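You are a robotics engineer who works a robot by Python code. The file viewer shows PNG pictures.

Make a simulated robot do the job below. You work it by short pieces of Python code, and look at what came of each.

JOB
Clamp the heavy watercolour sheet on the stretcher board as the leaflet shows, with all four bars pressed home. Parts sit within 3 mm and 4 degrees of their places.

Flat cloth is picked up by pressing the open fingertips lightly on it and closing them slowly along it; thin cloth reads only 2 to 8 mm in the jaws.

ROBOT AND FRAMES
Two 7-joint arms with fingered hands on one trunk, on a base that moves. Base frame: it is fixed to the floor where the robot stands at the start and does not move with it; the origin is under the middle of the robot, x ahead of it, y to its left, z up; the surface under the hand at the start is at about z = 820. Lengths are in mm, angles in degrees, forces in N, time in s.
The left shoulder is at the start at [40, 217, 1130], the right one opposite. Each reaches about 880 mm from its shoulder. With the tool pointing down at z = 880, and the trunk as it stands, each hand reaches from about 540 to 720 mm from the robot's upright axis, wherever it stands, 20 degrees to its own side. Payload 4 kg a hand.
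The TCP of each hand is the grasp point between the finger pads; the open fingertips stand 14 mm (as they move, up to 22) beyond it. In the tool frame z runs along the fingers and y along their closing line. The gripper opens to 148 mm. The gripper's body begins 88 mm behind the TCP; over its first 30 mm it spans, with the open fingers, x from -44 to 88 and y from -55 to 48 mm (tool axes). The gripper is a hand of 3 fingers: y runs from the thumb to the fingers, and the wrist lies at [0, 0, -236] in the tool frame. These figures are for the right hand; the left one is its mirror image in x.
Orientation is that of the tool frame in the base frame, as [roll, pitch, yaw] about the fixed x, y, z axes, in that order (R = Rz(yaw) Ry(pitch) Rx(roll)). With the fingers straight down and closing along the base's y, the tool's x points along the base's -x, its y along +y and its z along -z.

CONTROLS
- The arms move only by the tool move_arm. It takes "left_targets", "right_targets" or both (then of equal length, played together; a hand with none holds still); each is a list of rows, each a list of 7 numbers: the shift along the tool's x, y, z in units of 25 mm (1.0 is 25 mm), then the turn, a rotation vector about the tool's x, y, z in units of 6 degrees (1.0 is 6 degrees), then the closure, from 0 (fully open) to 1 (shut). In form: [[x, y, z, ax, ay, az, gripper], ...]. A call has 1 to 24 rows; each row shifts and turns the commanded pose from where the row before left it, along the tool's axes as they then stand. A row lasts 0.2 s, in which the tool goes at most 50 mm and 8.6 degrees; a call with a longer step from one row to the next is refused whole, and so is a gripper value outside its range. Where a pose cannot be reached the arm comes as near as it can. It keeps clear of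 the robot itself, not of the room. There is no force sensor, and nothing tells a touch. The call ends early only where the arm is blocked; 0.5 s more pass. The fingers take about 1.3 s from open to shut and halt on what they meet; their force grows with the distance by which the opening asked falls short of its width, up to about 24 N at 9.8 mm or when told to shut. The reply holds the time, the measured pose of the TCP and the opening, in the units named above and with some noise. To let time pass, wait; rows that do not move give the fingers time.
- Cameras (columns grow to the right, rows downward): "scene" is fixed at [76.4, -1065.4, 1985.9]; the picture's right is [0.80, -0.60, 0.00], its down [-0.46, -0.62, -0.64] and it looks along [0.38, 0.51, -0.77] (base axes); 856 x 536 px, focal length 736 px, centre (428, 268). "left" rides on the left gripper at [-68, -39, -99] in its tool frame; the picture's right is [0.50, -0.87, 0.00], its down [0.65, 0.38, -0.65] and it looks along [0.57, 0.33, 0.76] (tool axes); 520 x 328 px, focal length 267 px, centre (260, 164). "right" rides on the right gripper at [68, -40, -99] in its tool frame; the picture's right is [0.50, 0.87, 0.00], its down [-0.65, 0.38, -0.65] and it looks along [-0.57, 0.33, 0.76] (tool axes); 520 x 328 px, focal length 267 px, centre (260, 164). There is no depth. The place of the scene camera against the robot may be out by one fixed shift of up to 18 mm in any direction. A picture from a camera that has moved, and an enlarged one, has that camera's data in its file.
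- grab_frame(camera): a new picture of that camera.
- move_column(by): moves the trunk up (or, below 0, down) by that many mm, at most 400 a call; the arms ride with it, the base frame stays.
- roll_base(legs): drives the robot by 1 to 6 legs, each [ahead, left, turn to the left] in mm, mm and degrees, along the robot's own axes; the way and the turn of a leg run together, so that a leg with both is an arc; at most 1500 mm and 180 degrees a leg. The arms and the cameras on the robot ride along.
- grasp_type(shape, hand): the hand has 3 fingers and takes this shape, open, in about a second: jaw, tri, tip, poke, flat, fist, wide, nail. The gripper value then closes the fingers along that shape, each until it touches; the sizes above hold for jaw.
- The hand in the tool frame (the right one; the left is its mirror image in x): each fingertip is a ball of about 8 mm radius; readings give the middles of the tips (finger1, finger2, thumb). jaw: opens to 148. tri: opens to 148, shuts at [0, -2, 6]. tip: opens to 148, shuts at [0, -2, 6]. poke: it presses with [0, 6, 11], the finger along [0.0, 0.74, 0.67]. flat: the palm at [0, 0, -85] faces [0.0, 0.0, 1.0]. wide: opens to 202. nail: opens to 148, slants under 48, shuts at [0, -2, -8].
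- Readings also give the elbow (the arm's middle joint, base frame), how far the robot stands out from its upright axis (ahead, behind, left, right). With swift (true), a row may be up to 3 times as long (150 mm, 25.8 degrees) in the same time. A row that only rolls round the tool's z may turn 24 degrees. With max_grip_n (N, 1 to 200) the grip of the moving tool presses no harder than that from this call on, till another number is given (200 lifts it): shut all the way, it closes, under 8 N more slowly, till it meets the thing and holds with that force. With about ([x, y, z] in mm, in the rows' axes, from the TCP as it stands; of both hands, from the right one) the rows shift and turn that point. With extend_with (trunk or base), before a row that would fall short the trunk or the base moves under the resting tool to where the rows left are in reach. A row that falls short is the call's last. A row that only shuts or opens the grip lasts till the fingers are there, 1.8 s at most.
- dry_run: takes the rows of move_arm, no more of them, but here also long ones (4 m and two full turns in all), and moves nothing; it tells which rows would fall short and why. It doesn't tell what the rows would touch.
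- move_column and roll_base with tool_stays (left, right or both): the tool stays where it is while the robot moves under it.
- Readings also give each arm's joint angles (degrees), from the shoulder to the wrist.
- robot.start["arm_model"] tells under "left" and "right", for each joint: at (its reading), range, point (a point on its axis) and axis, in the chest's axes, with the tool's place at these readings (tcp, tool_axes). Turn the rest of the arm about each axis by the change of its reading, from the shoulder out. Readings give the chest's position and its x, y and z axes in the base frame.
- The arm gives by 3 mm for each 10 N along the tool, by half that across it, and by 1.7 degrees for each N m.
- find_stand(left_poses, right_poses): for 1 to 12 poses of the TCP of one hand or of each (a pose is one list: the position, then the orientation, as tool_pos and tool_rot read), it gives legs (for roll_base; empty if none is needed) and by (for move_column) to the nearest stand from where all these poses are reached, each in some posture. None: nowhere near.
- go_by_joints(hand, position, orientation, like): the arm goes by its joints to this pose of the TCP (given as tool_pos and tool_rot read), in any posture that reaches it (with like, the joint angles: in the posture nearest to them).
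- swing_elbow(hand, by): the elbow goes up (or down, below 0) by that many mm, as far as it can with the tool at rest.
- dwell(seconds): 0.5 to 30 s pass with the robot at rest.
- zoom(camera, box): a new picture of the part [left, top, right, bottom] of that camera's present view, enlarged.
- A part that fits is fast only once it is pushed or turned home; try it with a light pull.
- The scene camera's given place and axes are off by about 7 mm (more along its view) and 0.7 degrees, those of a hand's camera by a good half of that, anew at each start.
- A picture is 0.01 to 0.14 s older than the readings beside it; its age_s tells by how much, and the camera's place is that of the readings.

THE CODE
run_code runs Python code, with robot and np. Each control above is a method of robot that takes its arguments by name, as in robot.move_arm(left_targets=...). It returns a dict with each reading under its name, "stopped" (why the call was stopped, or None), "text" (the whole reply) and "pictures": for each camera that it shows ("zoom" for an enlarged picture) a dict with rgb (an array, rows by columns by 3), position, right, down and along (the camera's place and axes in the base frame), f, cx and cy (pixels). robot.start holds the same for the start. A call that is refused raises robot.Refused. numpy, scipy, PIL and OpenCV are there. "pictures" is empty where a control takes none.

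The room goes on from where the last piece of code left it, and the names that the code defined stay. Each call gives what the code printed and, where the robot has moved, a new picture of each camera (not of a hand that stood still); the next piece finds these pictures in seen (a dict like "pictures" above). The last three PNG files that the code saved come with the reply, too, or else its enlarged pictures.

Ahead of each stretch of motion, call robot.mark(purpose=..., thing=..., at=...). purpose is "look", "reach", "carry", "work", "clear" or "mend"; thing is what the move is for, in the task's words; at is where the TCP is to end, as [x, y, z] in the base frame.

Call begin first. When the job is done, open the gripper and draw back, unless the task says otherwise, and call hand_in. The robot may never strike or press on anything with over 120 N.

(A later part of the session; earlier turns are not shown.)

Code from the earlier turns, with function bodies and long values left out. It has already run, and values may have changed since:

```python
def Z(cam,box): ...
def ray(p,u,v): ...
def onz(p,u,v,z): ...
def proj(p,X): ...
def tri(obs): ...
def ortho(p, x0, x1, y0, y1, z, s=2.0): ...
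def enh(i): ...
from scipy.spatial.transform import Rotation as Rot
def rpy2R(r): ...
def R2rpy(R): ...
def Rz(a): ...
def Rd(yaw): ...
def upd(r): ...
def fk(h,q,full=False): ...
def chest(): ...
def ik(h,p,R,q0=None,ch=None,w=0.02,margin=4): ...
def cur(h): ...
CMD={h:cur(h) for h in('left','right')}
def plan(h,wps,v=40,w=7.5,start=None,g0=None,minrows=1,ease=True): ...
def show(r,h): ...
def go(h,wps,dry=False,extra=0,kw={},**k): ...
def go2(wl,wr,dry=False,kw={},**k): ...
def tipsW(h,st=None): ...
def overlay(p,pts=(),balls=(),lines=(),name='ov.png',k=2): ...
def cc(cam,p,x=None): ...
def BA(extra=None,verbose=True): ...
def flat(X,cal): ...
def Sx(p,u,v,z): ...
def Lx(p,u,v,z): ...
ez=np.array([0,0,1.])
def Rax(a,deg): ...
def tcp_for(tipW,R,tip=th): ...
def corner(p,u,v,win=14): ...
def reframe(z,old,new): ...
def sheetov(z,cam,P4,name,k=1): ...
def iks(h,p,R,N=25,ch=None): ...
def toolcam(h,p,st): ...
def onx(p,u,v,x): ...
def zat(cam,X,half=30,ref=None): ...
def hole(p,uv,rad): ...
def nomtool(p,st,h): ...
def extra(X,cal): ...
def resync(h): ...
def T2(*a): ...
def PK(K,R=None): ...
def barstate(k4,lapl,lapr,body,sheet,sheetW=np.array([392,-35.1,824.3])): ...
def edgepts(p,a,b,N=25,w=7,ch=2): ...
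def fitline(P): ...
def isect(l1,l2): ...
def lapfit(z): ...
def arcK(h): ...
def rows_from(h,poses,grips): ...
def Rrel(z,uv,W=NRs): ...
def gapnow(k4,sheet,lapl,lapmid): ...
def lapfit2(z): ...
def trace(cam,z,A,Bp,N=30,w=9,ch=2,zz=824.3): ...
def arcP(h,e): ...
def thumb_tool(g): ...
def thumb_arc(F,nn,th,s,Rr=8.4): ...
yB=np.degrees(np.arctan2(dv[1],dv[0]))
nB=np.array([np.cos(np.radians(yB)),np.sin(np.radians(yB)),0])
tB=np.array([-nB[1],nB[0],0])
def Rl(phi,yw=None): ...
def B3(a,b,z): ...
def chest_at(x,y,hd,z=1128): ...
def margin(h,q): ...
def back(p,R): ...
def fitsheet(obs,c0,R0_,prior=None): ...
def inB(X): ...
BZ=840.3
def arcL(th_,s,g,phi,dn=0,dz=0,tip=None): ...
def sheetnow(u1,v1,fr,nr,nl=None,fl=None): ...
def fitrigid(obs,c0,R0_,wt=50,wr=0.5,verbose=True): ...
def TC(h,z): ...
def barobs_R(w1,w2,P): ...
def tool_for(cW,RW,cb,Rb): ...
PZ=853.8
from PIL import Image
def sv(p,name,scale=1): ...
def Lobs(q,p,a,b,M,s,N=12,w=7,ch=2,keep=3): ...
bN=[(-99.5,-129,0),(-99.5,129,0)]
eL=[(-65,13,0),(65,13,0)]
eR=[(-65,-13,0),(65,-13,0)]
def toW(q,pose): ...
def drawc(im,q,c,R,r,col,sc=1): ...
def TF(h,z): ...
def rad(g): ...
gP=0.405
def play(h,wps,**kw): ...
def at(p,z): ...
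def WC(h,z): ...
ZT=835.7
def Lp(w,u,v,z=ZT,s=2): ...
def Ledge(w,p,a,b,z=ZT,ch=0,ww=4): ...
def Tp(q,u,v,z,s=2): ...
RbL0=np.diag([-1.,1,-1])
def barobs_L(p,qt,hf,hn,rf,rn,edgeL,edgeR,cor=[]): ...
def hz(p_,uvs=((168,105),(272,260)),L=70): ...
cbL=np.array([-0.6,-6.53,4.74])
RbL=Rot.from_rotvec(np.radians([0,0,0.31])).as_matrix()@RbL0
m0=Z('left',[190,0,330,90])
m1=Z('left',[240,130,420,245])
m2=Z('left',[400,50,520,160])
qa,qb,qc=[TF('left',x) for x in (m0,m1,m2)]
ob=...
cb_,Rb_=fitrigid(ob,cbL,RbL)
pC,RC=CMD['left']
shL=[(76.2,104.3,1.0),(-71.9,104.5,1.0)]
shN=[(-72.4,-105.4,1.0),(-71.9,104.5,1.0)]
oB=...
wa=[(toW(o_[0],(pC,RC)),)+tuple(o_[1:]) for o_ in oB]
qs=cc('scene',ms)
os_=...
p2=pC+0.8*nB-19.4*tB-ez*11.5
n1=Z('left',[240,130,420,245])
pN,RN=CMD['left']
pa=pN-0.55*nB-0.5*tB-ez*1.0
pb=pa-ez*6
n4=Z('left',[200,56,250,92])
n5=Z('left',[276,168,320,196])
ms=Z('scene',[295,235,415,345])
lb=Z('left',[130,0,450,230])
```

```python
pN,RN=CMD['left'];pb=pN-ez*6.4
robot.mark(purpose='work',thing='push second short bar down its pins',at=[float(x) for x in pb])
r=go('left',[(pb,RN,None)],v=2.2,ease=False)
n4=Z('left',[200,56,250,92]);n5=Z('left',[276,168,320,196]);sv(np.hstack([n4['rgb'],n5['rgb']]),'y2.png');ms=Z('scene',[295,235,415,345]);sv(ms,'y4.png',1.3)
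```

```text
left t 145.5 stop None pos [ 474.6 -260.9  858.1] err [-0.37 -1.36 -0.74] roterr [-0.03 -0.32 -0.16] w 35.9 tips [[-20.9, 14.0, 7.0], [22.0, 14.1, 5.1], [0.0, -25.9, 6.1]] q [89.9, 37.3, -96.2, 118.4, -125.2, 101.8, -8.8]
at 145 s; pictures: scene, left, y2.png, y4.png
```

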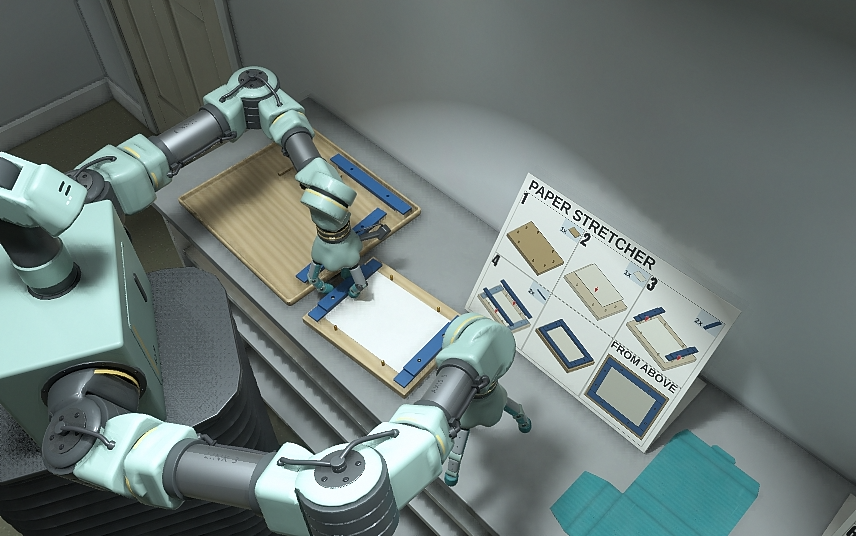

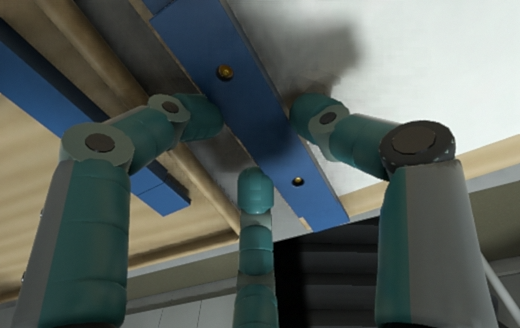

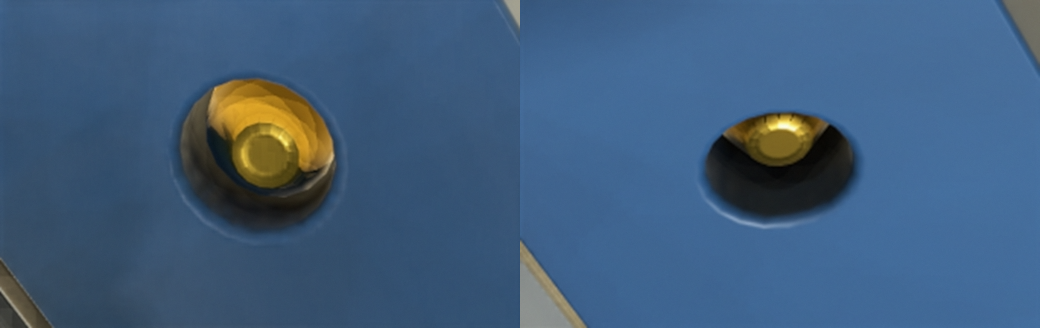

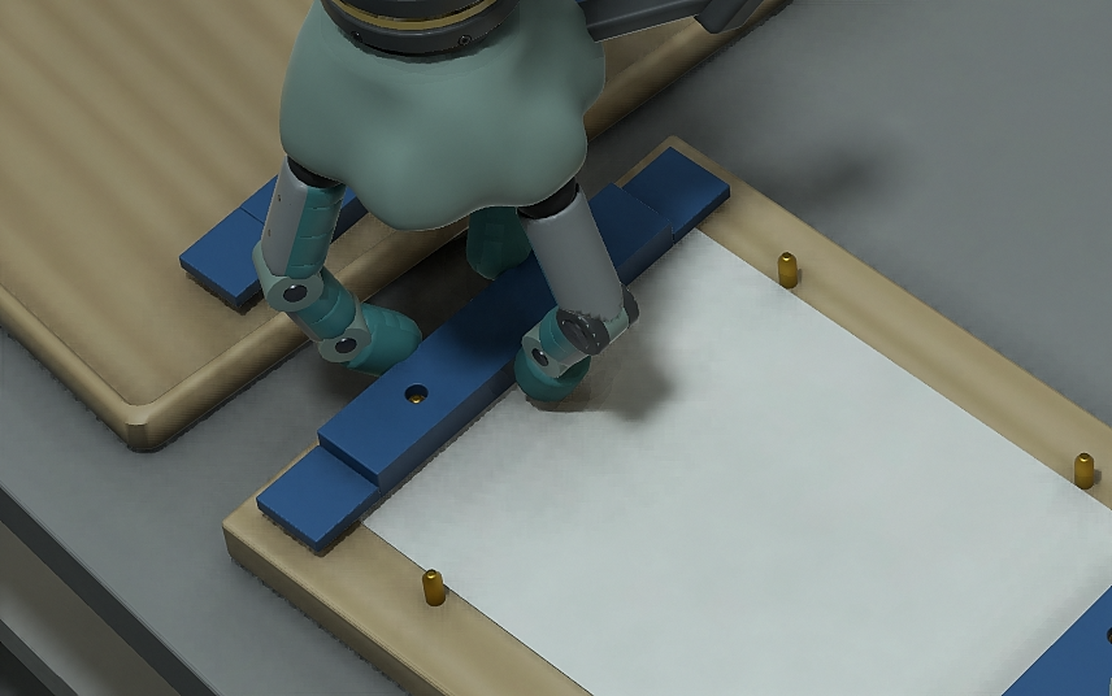

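```python
pN,RN=CMD['left']
cS2=pN+RN@np.array([-0.6,-6.5,5.2]);print('bar centre (cmd frame)',inB(cS2))
RPl=Rd(yB)
pT=at(cS2-tB*rad(gP)*0.5,875.0)
robot.mark(purpose='work',thing='press second short bar home',at=[float(pT[0]),float(pT[1]),868.0])
r=play('left',[(pN+ez*0.7,RN,0.69),(pN+ez*7,RN,0.67),(pN+ez*17-tB*4,RPl,0.62),(pN+ez*22-tB*12,RPl,0.53),(pT+ez*4+tB*2,RPl,0.43),(pT,RPl,gP)])
n4=Z('left',[140,60,300,220]);sv(n4,'y2.png',1.5)
```

```text
bar centre (cmd frame) [  1.25 110.63 853.64]
left t 147.9 stop None pos [ 481.6 -292.3  876. ] err [-1.44 -1.26  1.  ] roterr [ 0.02 -0.1  -0.25] w 86.6 tips [[-44.9, 25.7, 6.4], [44.6, 26.3, 6.0], [-0.2, -52.1, 5.8]] q [91.7, 32.3, -95.2, 113.5, -123.0, 103.1, -10.0]
at 148 s; pictures: scene, left, y2.png
```

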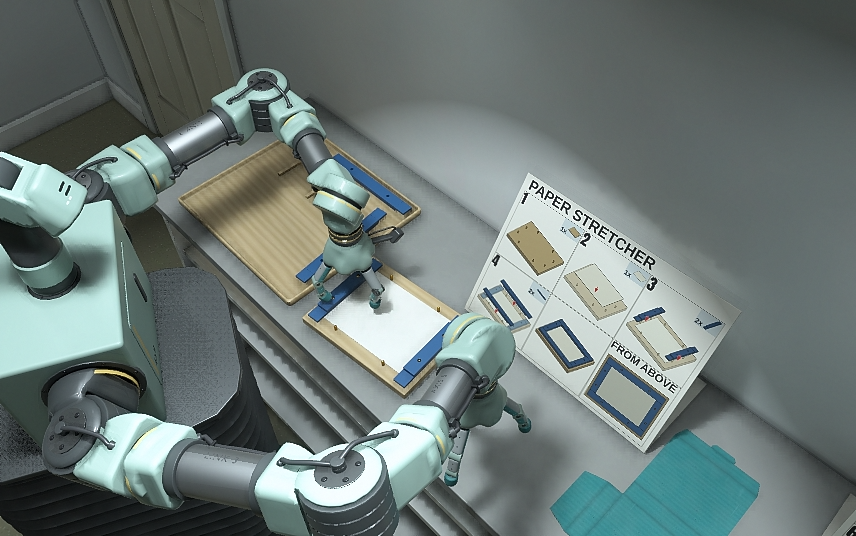

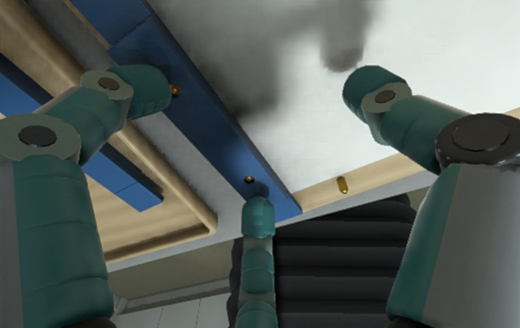

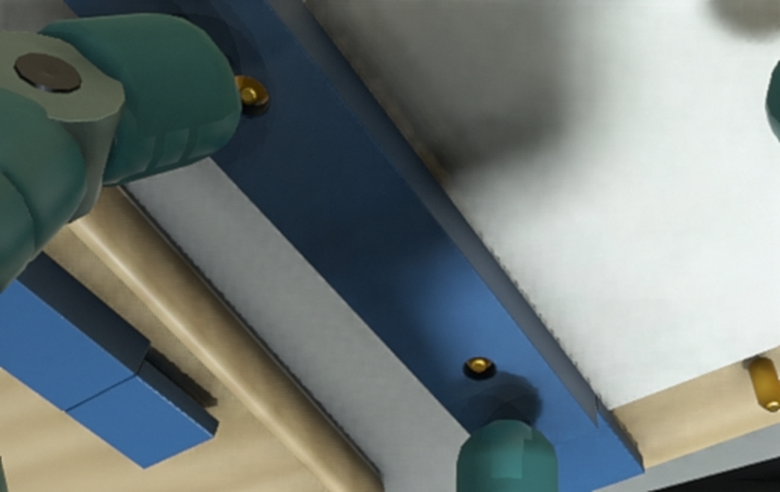

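```python
k0=Z('left',[228,166,272,194]);k1=Z('left',[265,170,325,230])
r=play('left',[(at(pT,z),RPl,None) for z in (871,867.5,864,860.5,857,854)])
k2=Z('left',[226,172,270,200]);k3=Z('left',[265,175,325,235]);k4=Z('left',[152,82,196,110])
sv(np.vstack([np.hstack([k0['rgb'],k2['rgb']]),np.hstack([k1['rgb'],k3['rgb']])]),'y2.png');sv(k4,'y3.png')
```

```text
left t 149.3 stop None pos [ 482.3 -294.8  867. ] err [-0.74 -3.76 13.  ] roterr [ 0.53 -0.08 -0.15] w 87.2 tips [[-44.5, 27.6, 5.0], [44.6, 26.4, 5.3], [-0.2, -52.1, 5.8]] q [90.8, 31.6, -95.9, 112.2, -123.6, 102.7, -10.3]
at 149 s; pictures: scene, left, y2.png, y3.png
```

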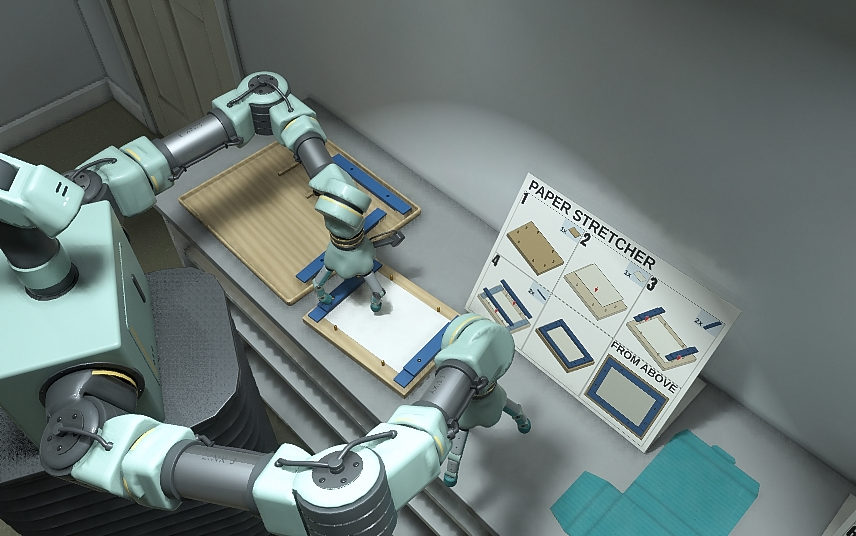

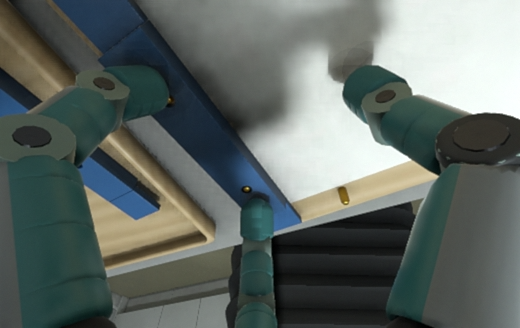

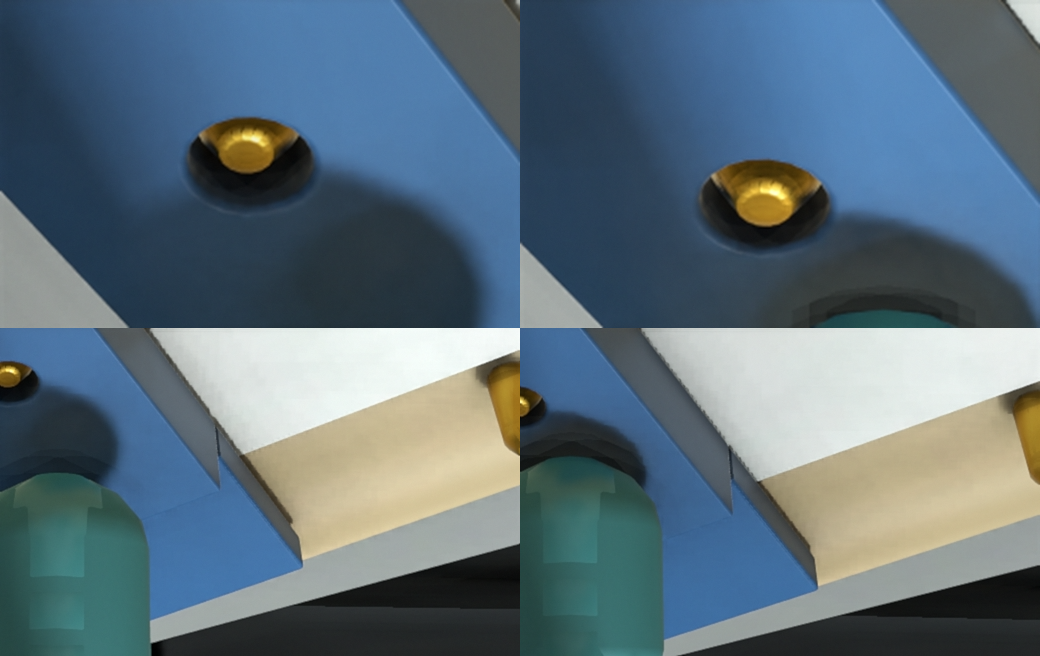

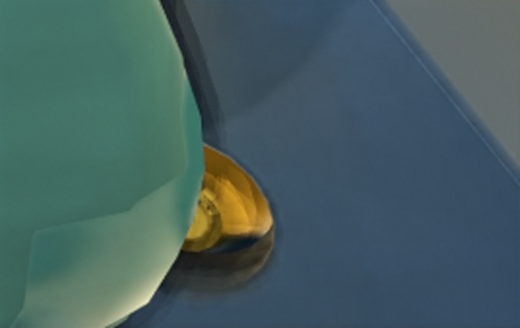

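```python
def axes(y): a=np.radians(y);return np.array([np.cos(a),np.sin(a),0]),np.array([-np.sin(a),np.cos(a),0])
xv,yv=axes(13.8);R14=Rd(13.8)
cl1=np.array([539.3,-151.8,ZT]);pS=at(cl1+yv*9.2,857)
robot.mark(purpose='reach',thing='first long bar',at=[float(x) for x in at(pS,839.3)])
wps=[(at(pT,872),RPl,gP),(at(pT*0.93+pS*0.07,886),RPl,0.43),(at(pT*0.45+pS*0.55,890),R14,0.58),(at(pT*0.05+pS*0.95,876),R14,0.67),(pS,R14,0.68)]
r=go('left',wps,v=22)
l1_=Z('left',[150,0,520,234]);sv(l1_,'y3.png',2)
tl=Z('scene',[290,200,400,310]);sv(tl,'y4.png',1.3)
sB=Z('scene',[295,250,475,405]);sv(sB,'y2.png',1.4)
```

```text
left t 152.6 stop None pos [ 537.  -143.8  856.8] err [-0.11 -0.93 -0.2 ] roterr [ 0.05 -0.19 -0.3 ] w 47.9 tips [[-25.5, 16.6, 6.3], [26.9, 16.2, 4.8], [-0.6, -31.1, 5.8]] q [92.6, 54.3, -100.0, 113.5, -122.3, 98.7, -29.4]
at 153 s; pictures: scene, left, y3.png, y4.png, y2.png
```

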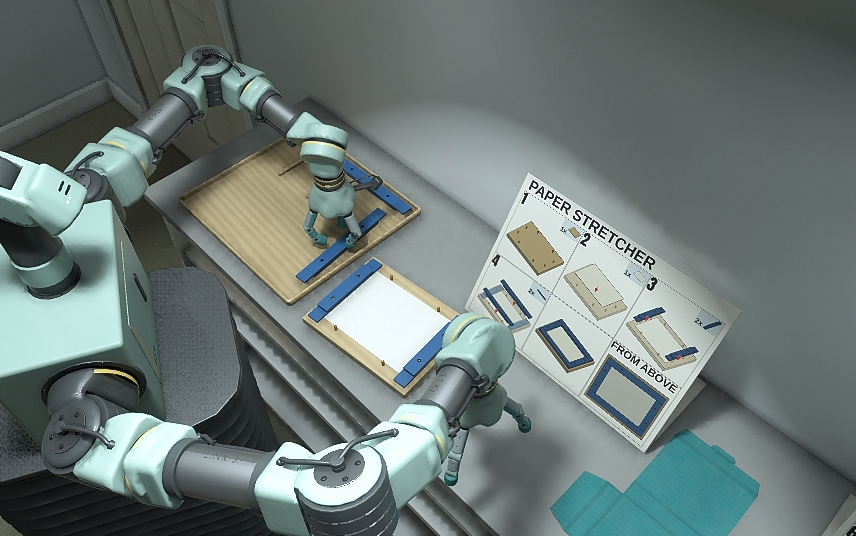

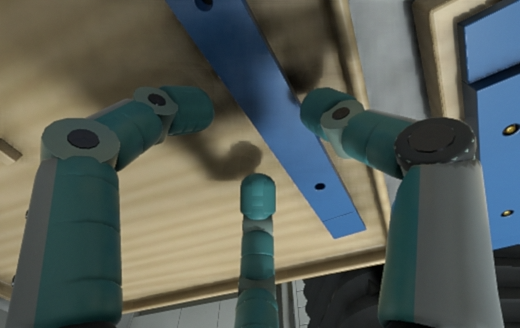

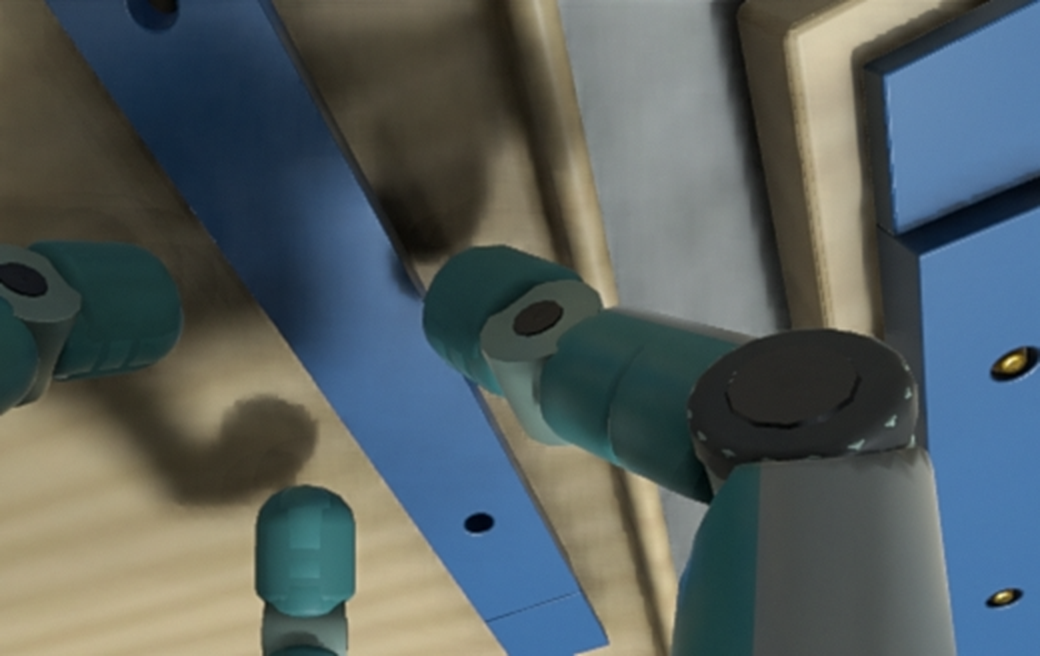

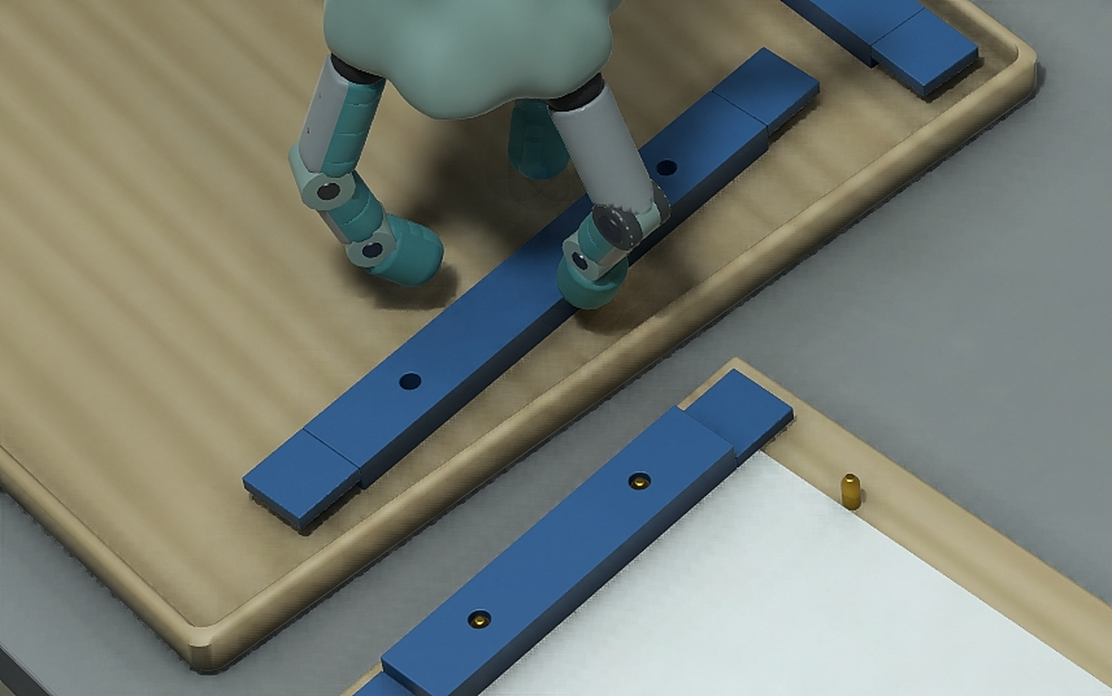

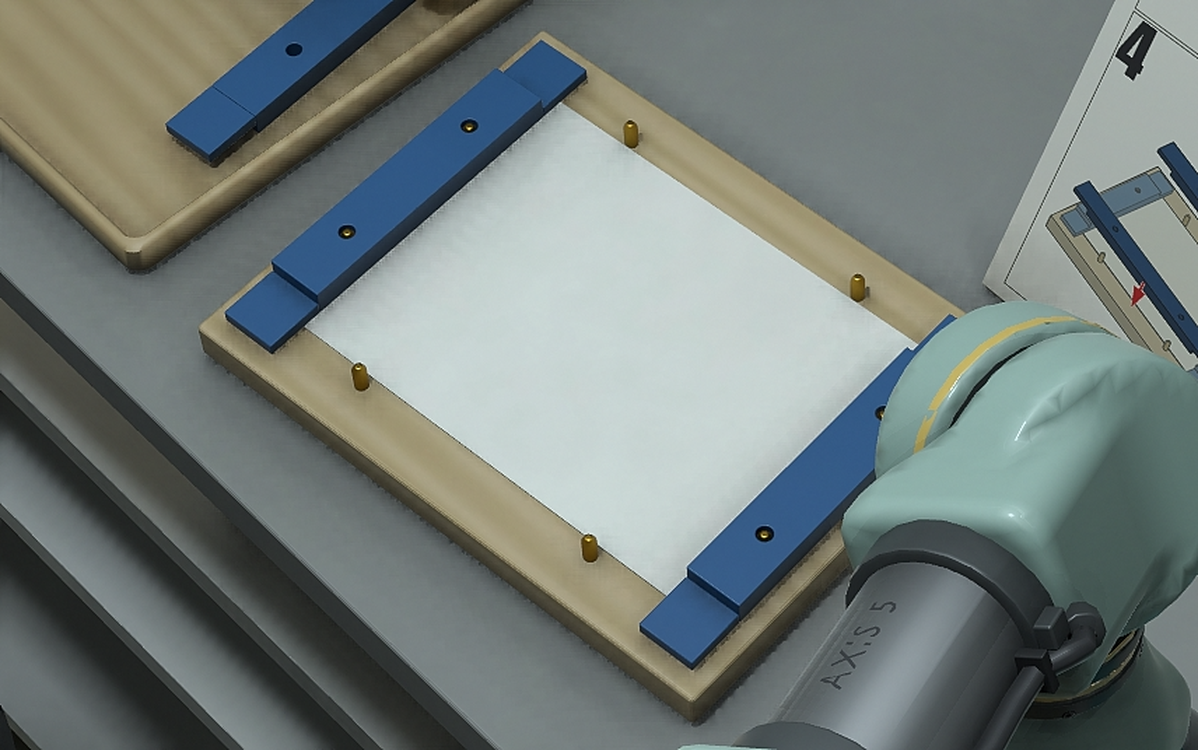

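```python
qt=TF('left',l1_);zt=857-ZT+1.2
print('left edge',Tp(qt,47,0,zt),Tp(qt,487,622,zt));print('right edge',Tp(qt,259,0,zt),Tp(qt,578,592,zt));print('holes',Tp(qt,479,522,zt),Tp(qt,152,2,zt))
print('rim inner',Tp(qt,530,150,zt+3),Tp(qt,565,255,zt+3),Tp(qt,635,490,zt+3),'rim top',Tp(qt,580,200,zt))
print('thumb front',Tp(qt,424,318,6),'finger',Tp(qt,183,315,6))
sv(Z('left',[440,15,510,110]),'y2.png',2)
```

```text
left edge [-66.14   1.68  22.5 ] [97.5   1.28 22.5 ]
right edge [-51.4  -23.68  22.5 ] [ 97.11 -23.11  22.5 ]
holes [ 61.01 -11.07  22.5 ] [-58.64 -10.74  22.5 ]
rim inner [-11.91 -49.4   25.5 ] [  8.45 -48.65  25.5 ] [ 71.91 -44.66  25.5 ] rim top [ -1.51 -53.55  22.5 ]
thumb front [ -3.98 -25.03   6.  ] finger [-23.37   7.47   6.  ]
at 153 s; pictures: y2.png
```

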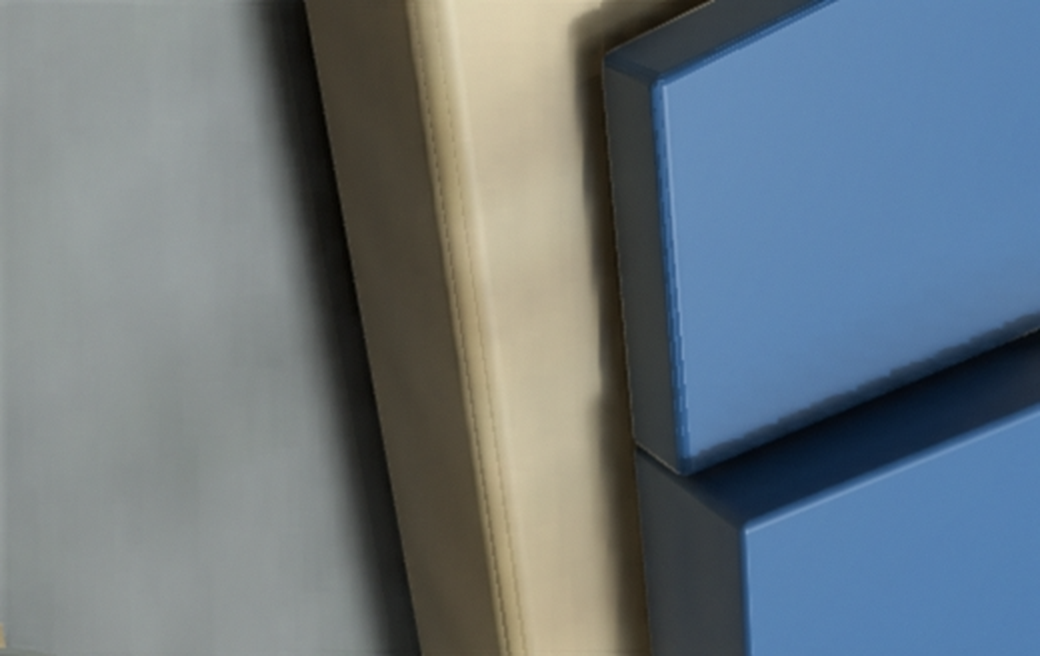

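```python
p0=CMD['left'][0];pA=p0-xv*1.2-yv*0.8;pg=at(pA-yv*1.5,839.3)
r=play('left',[(at(pA,853),R14,None),(at(pA,847),R14,None),(at(pA,842.5),R14,None),(at(pA-yv*0.7,840.2),R14,None),(pg,R14,0.70),(pg,R14,0.73)])
r=play('left',[(pg,R14,0.76)])
lb=Z('left',[130,0,450,230]);sv(lb,'y3.png',2)
```

```text
left t 154.7 stop None pos [ 537.  -147.3  840.4] err [ 0.51 -1.91  1.1 ] roterr [ 0.05 -0.19 -0.3 ] w 37.8 tips [[-22.0, 13.0, 4.7], [21.8, 13.6, 4.6], [-0.3, -27.2, 6.7]] q [90.3, 53.5, -100.2, 112.9, -123.5, 96.8, -28.1]
left t 155.6 stop None pos [ 536.4 -148.7  839.4] err [-0.09 -3.31  0.1 ] roterr [ 0.05 -0.19 -0.3 ] w 37.5 tips [[-19.2, 11.4, 3.5], [19.0, 12.2, 4.0], [0.3, -25.6, 4.7]] q [90.2, 53.5, -100.2, 112.9, -123.5, 96.7, -28.0]
at 156 s; pictures: scene, left, y3.png
```

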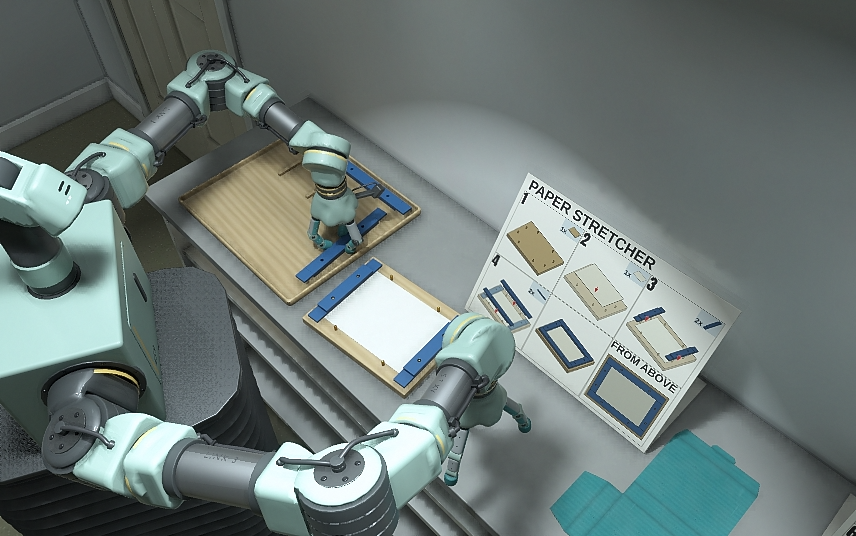

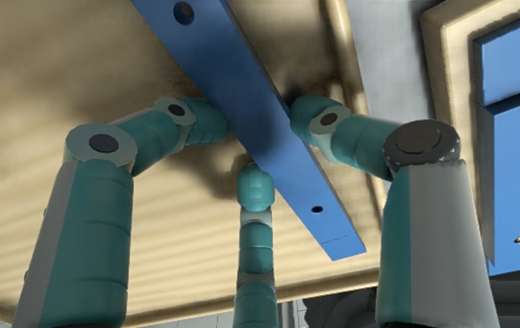

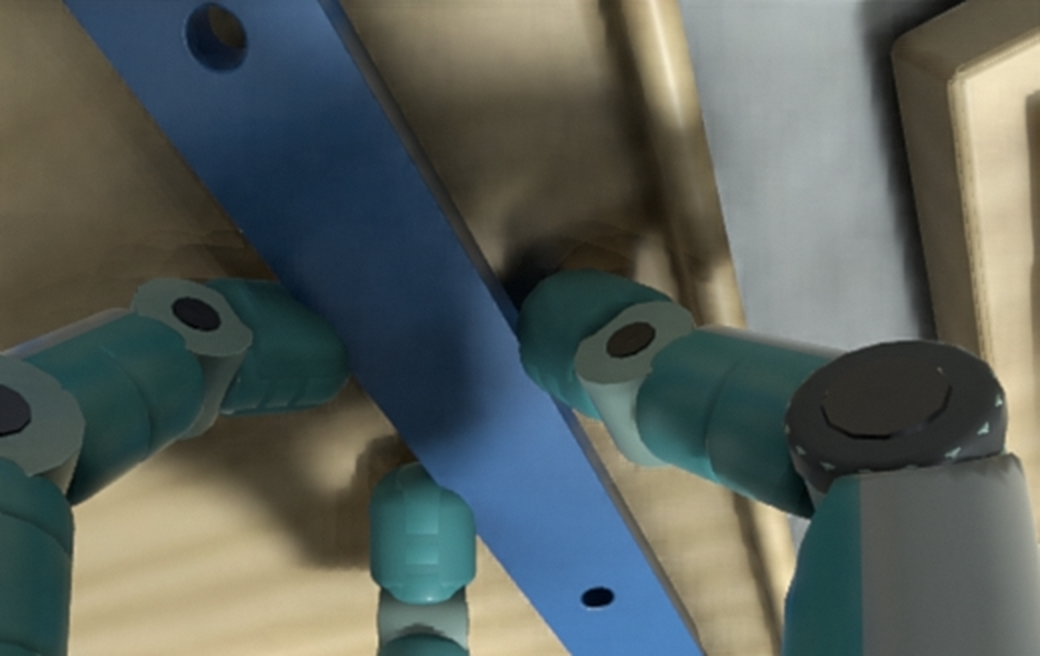

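```python
hz(lb,((108,18),(298.5,298.5)),120)
robot.mark(purpose='carry',thing='first long bar',at=[float(x) for x in B3(84,0,876)])
r=play('left',[(pg+ez*2.5,R14,None),(pg+ez*8,R14,None),(pg+ez*18,R14,None),(pg+ez*29,R14,None)])
lb=Z('left',[130,0,450,230]);sv(lb,'y3.png',2);hz(lb,((108,18),(298.5,298.5)),120)
```

```text
holes px [108.45  18.72 299.01 298.59] z 4.55 [array([-60.08,  -7.3 ,   4.55]), array([59.92, -6.84,  4.55])]
left t 157.0 stop None pos [ 536.5 -147.9  868.8] err [ 0.01 -2.51  0.5 ] roterr [ 0.05 -0.19 -0.3 ] w 36.5 tips [[-21.0, 12.0, 5.1], [19.9, 11.2, 5.2], [0.6, -25.7, 5.4]] q [93.8, 53.9, -99.5, 113.6, -121.7, 100.1, -29.7]
holes px [109.74  18.05 298.98 297.46] z 5.18 [array([-60.  ,  -7.45,   5.18]), array([59.99, -6.9 ,  5.18])]
at 157 s; pictures: scene, left, y3.png
```

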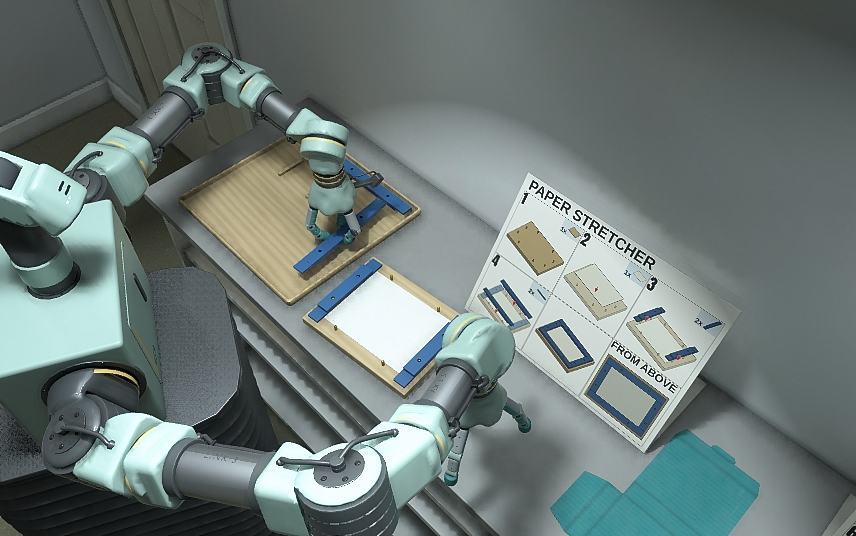

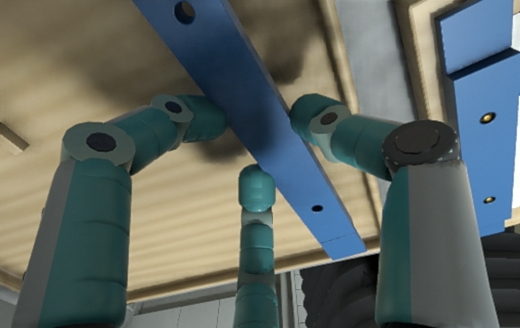

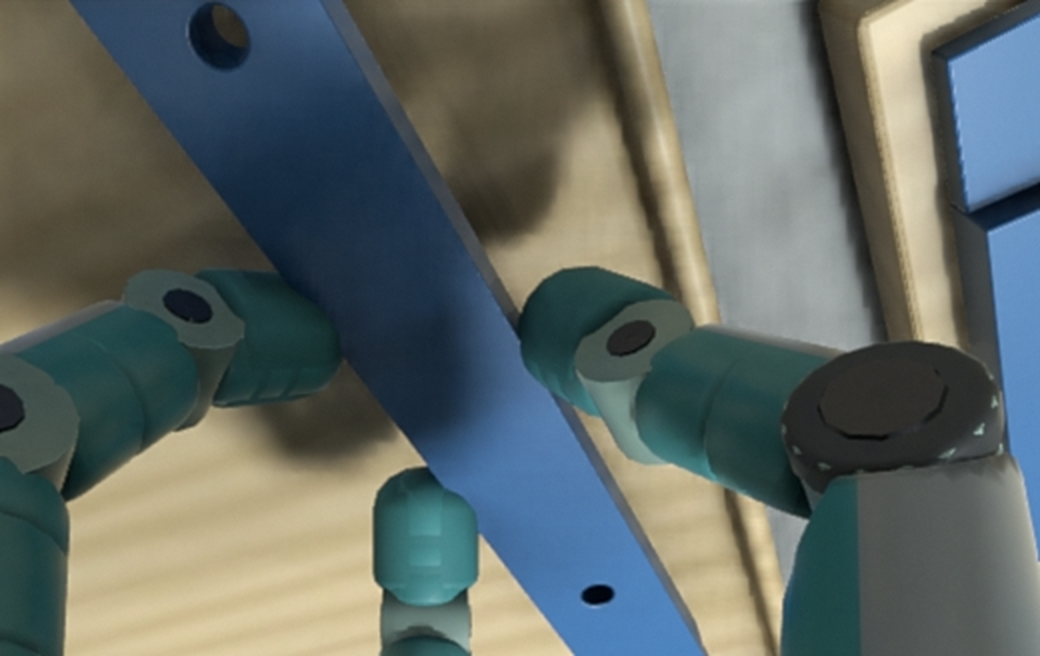

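```python
cbL=np.array([0,-7.17,5.1]);RbL=Rot.from_rotvec(np.radians([0,0,0.26])).as_matrix()@RbL0
pH,RH=tool_for(B3(78+1.0,1.8,872),Rz(yB-90),cbL,RbL);print(pH,Rot.from_matrix(RH).as_euler('xyz',degrees=True))
p0=CMD['left'][0]
wps=[(at(p0*0.93+pH*0.07,892),Rd(5),None),(at(p0*0.62+pH*0.38,899),Rd(-32),None),(at(p0*0.27+pH*0.73,898),Rd(-68),None),(at(p0*0.05+pH*0.95,888),RH,None),(pH,RH,None)]
rows,ps=plan('left',wps,v=24,w=6.5)
for p,R in ps:
    e=[p+R@(cbL+RbL@np.array([s_*122,0,-12])) for s_ in (1,-1)];print(p.round(0),e[0].round(0),e[1].round(0))
r=go('left',wps,v=24,w=6.5,dry=True)
```

```text
[ 584.67 -352.16  877.1 ] [180.     0.   103.51]
[ 537. -149.  875.] [ 658. -132.  858.] [ 419. -180.  858.]
[ 539. -157.  890.] [ 661. -150.  873.] [ 419. -178.  873.]
[ 542. -167.  894.] [ 664. -173.  877.] [ 420. -175.  877.]
[ 544. -177.  896.] [ 665. -196.  879.] [ 422. -172.  879.]
[ 546. -187.  897.] [ 664. -219.  880.] [ 425. -170.  880.]
[ 549. -198.  898.] [ 663. -242.  881.] [ 430. -168.  881.]
[ 551. -208.  899.] [ 660. -264.  882.] [ 437. -166.  882.]
[ 554. -219.  899.] [ 656. -286.  882.] [ 444. -165.  882.]
[ 556. -231.  899.] [ 651. -308.  882.] [ 453. -165.  882.]
[ 559. -241.  899.] [ 645. -328.  882.] [ 463. -165.  882.]
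[ 561. -252.  899.] [ 638. -348.  882.] [ 474. -166.  882.]
[ 564. -264.  899.] [ 630. -367.  882.] [ 487. -169.  882.]
[ 567. -277.  898.] [ 622. -386.  881.] [ 500. -174.  881.]
[ 570. -291.  898.] [ 613. -406.  881.] [ 515. -182.  881.]
[ 575. -309.  897.] [ 608. -427.  880.] [ 528. -197.  880.]
[ 580. -333.  892.] [ 605. -452.  874.] [ 541. -217.  874.]
[ 583. -347.  884.] [ 604. -468.  867.] [ 549. -230.  867.]
[ 585. -352.  877.] [ 606. -473.  860.] [ 550. -235.  860.]
18 every row is in reach
left fingertips at the last pose, as now bent (base frame): [[601.0, -371.0, 872.0], [592.0, -332.0, 872.0], [559.0, -360.0, 871.0]]
at 157 s; pictures: scene
```

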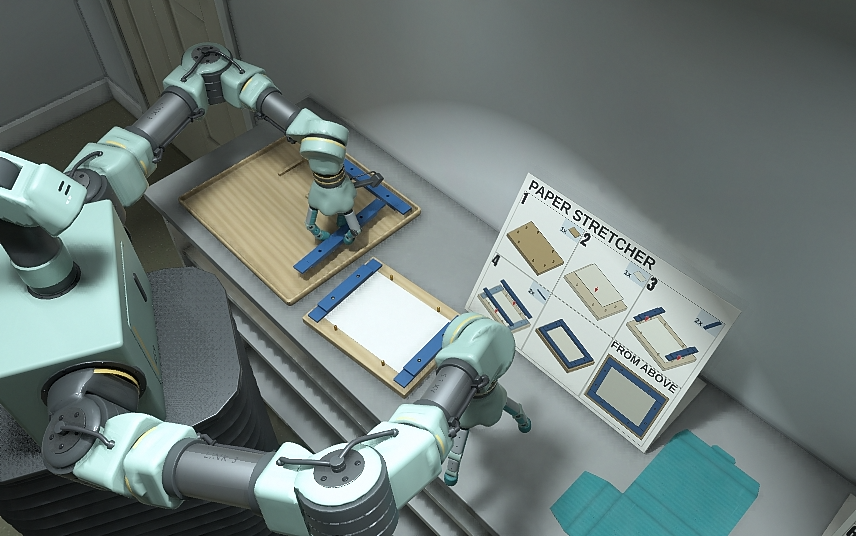

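```python
boxF=[355,245,465,335]
sF0=Z('scene',boxF);sv(sF0,'y1.png',1.3)
robot.mark(purpose='carry',thing='first long bar',at=[float(x) for x in pH])
r=go('left',wps,v=24,w=6.5)
sF1=Z('scene',boxF);sv(sF1,'y4.png',1.3)
n4=Z('left',[160,0,210,32]);sv(n4,'y2.png',2)
lb=Z('left',[130,0,450,230]);hz(lb,((108,18),(298.5,298.5)),120)
```

```text
left t 162.2 stop None pos [ 584.9 -353.6  877.2] err [ 0.23 -1.44  0.1 ] roterr [-0.05 -0.22 -0.01] w 34.6 tips [[-21.0, 12.6, 5.9], [21.1, 13.0, 6.2], [-0.4, -27.1, 5.6]] q [97.7, 19.9, -105.5, 82.0, -109.3, 93.3, -116.1]
holes px [110.66  16.14 298.34 295.51] z 6.14 [array([-60.16,  -7.6 ,   6.14]), array([59.84, -6.83,  6.14])]
at 162 s; pictures: scene, left, y1.png, y4.png, y2.png
```

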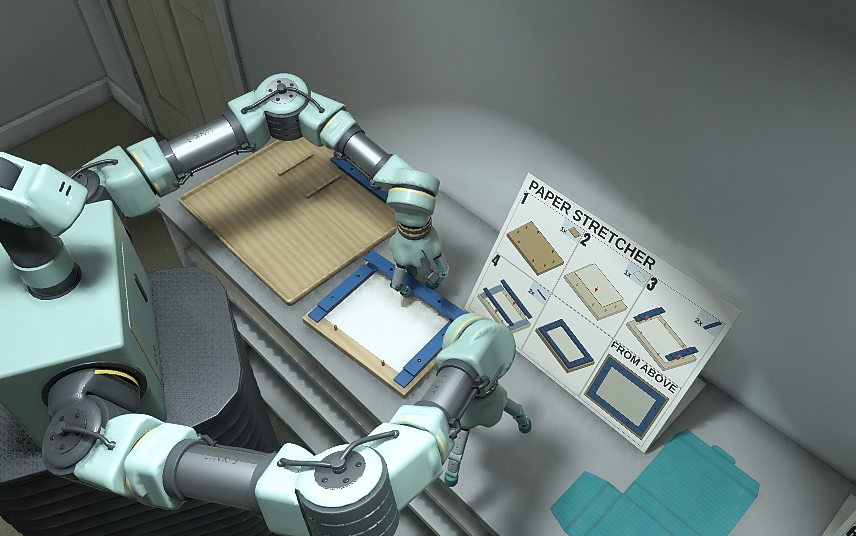

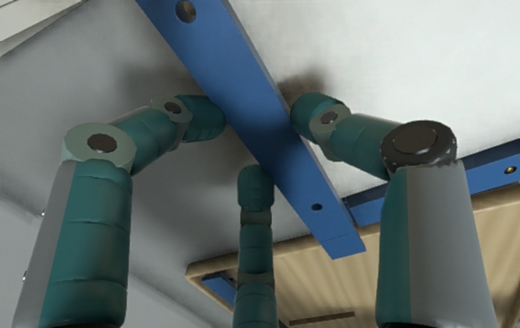

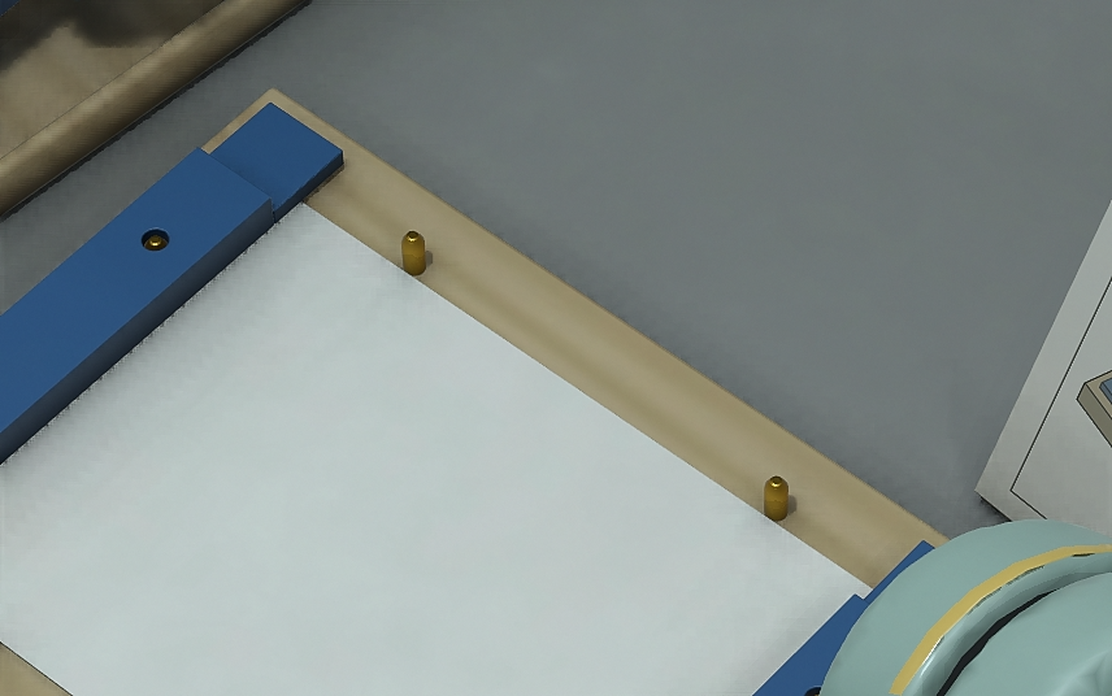

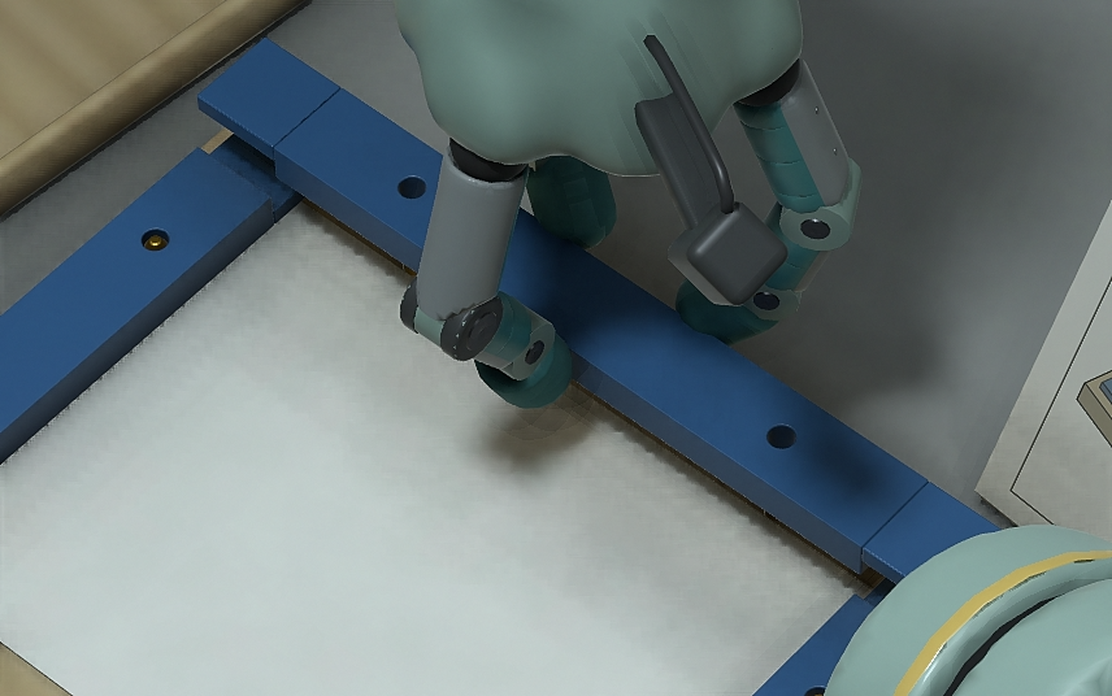

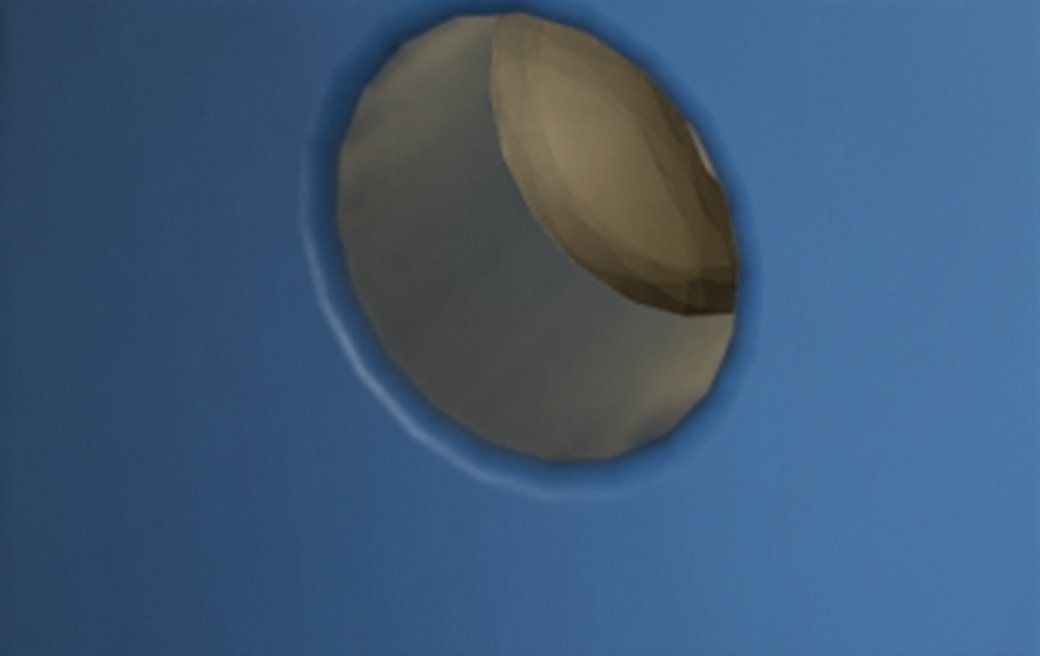

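```python
pC,RC=CMD['left']
cbL=np.array([-0.16,-7.2,6.14]);RbL=Rot.from_rotvec(np.radians([0,0,0.37])).as_matrix()@RbL0
zb=pC[2]-cbL[2]
hp=[hole(sF1,np.array(uv)/1.3,10)[0] for uv in [(412,187),(781,436)]]
pp=[np.array(uv)/1.3 for uv in [(413,234),(776.5,479.5)]]
print('LF hole in s2',inB(Sx(sF0,*hole(sF0,np.array((155,240))/1.3,10)[0],PZ)))
for h_,p_ in zip(hp,pp): print('hole',inB(Sx(sF1,*h_,zb)),inB(Sx(sF1,*h_,zb+1)),'pin',inB(Sx(sF0,*p_,PZ)))
q4=TF('left',n4)
im=Image.fromarray(n4['rgb']).resize((1040,656),Image.LANCZOS)
for z in (0,-12): drawc(im,q4,cbL+RbL@np.array([60,0,z]),RbL,3.3,'lime',2)
g_=zb-12-PZ;print('gap',g_)
drawc(im,q4,cbL+RbL@np.array([60,0,-12-g_-2.5]),RbL,3.0,'yellow',2)
im.save('o4.png')
n1=Z('left',[300,140,520,280]);sv(n1,'y3.png',2)
```

```text
LF hole in s2 [ 35.15 109.07 853.8 ]
hole [ 79.86  60.94 870.96] [ 79.27  60.36 871.96] pin [ 78.9   60.68 853.8 ]
hole [ 79.69 -60.03 870.96] [ 79.1  -60.5  871.96] pin [ 78.93 -58.99 853.8 ]
gap 5.160000000000082
at 162 s; pictures: o4.png, y3.png
```

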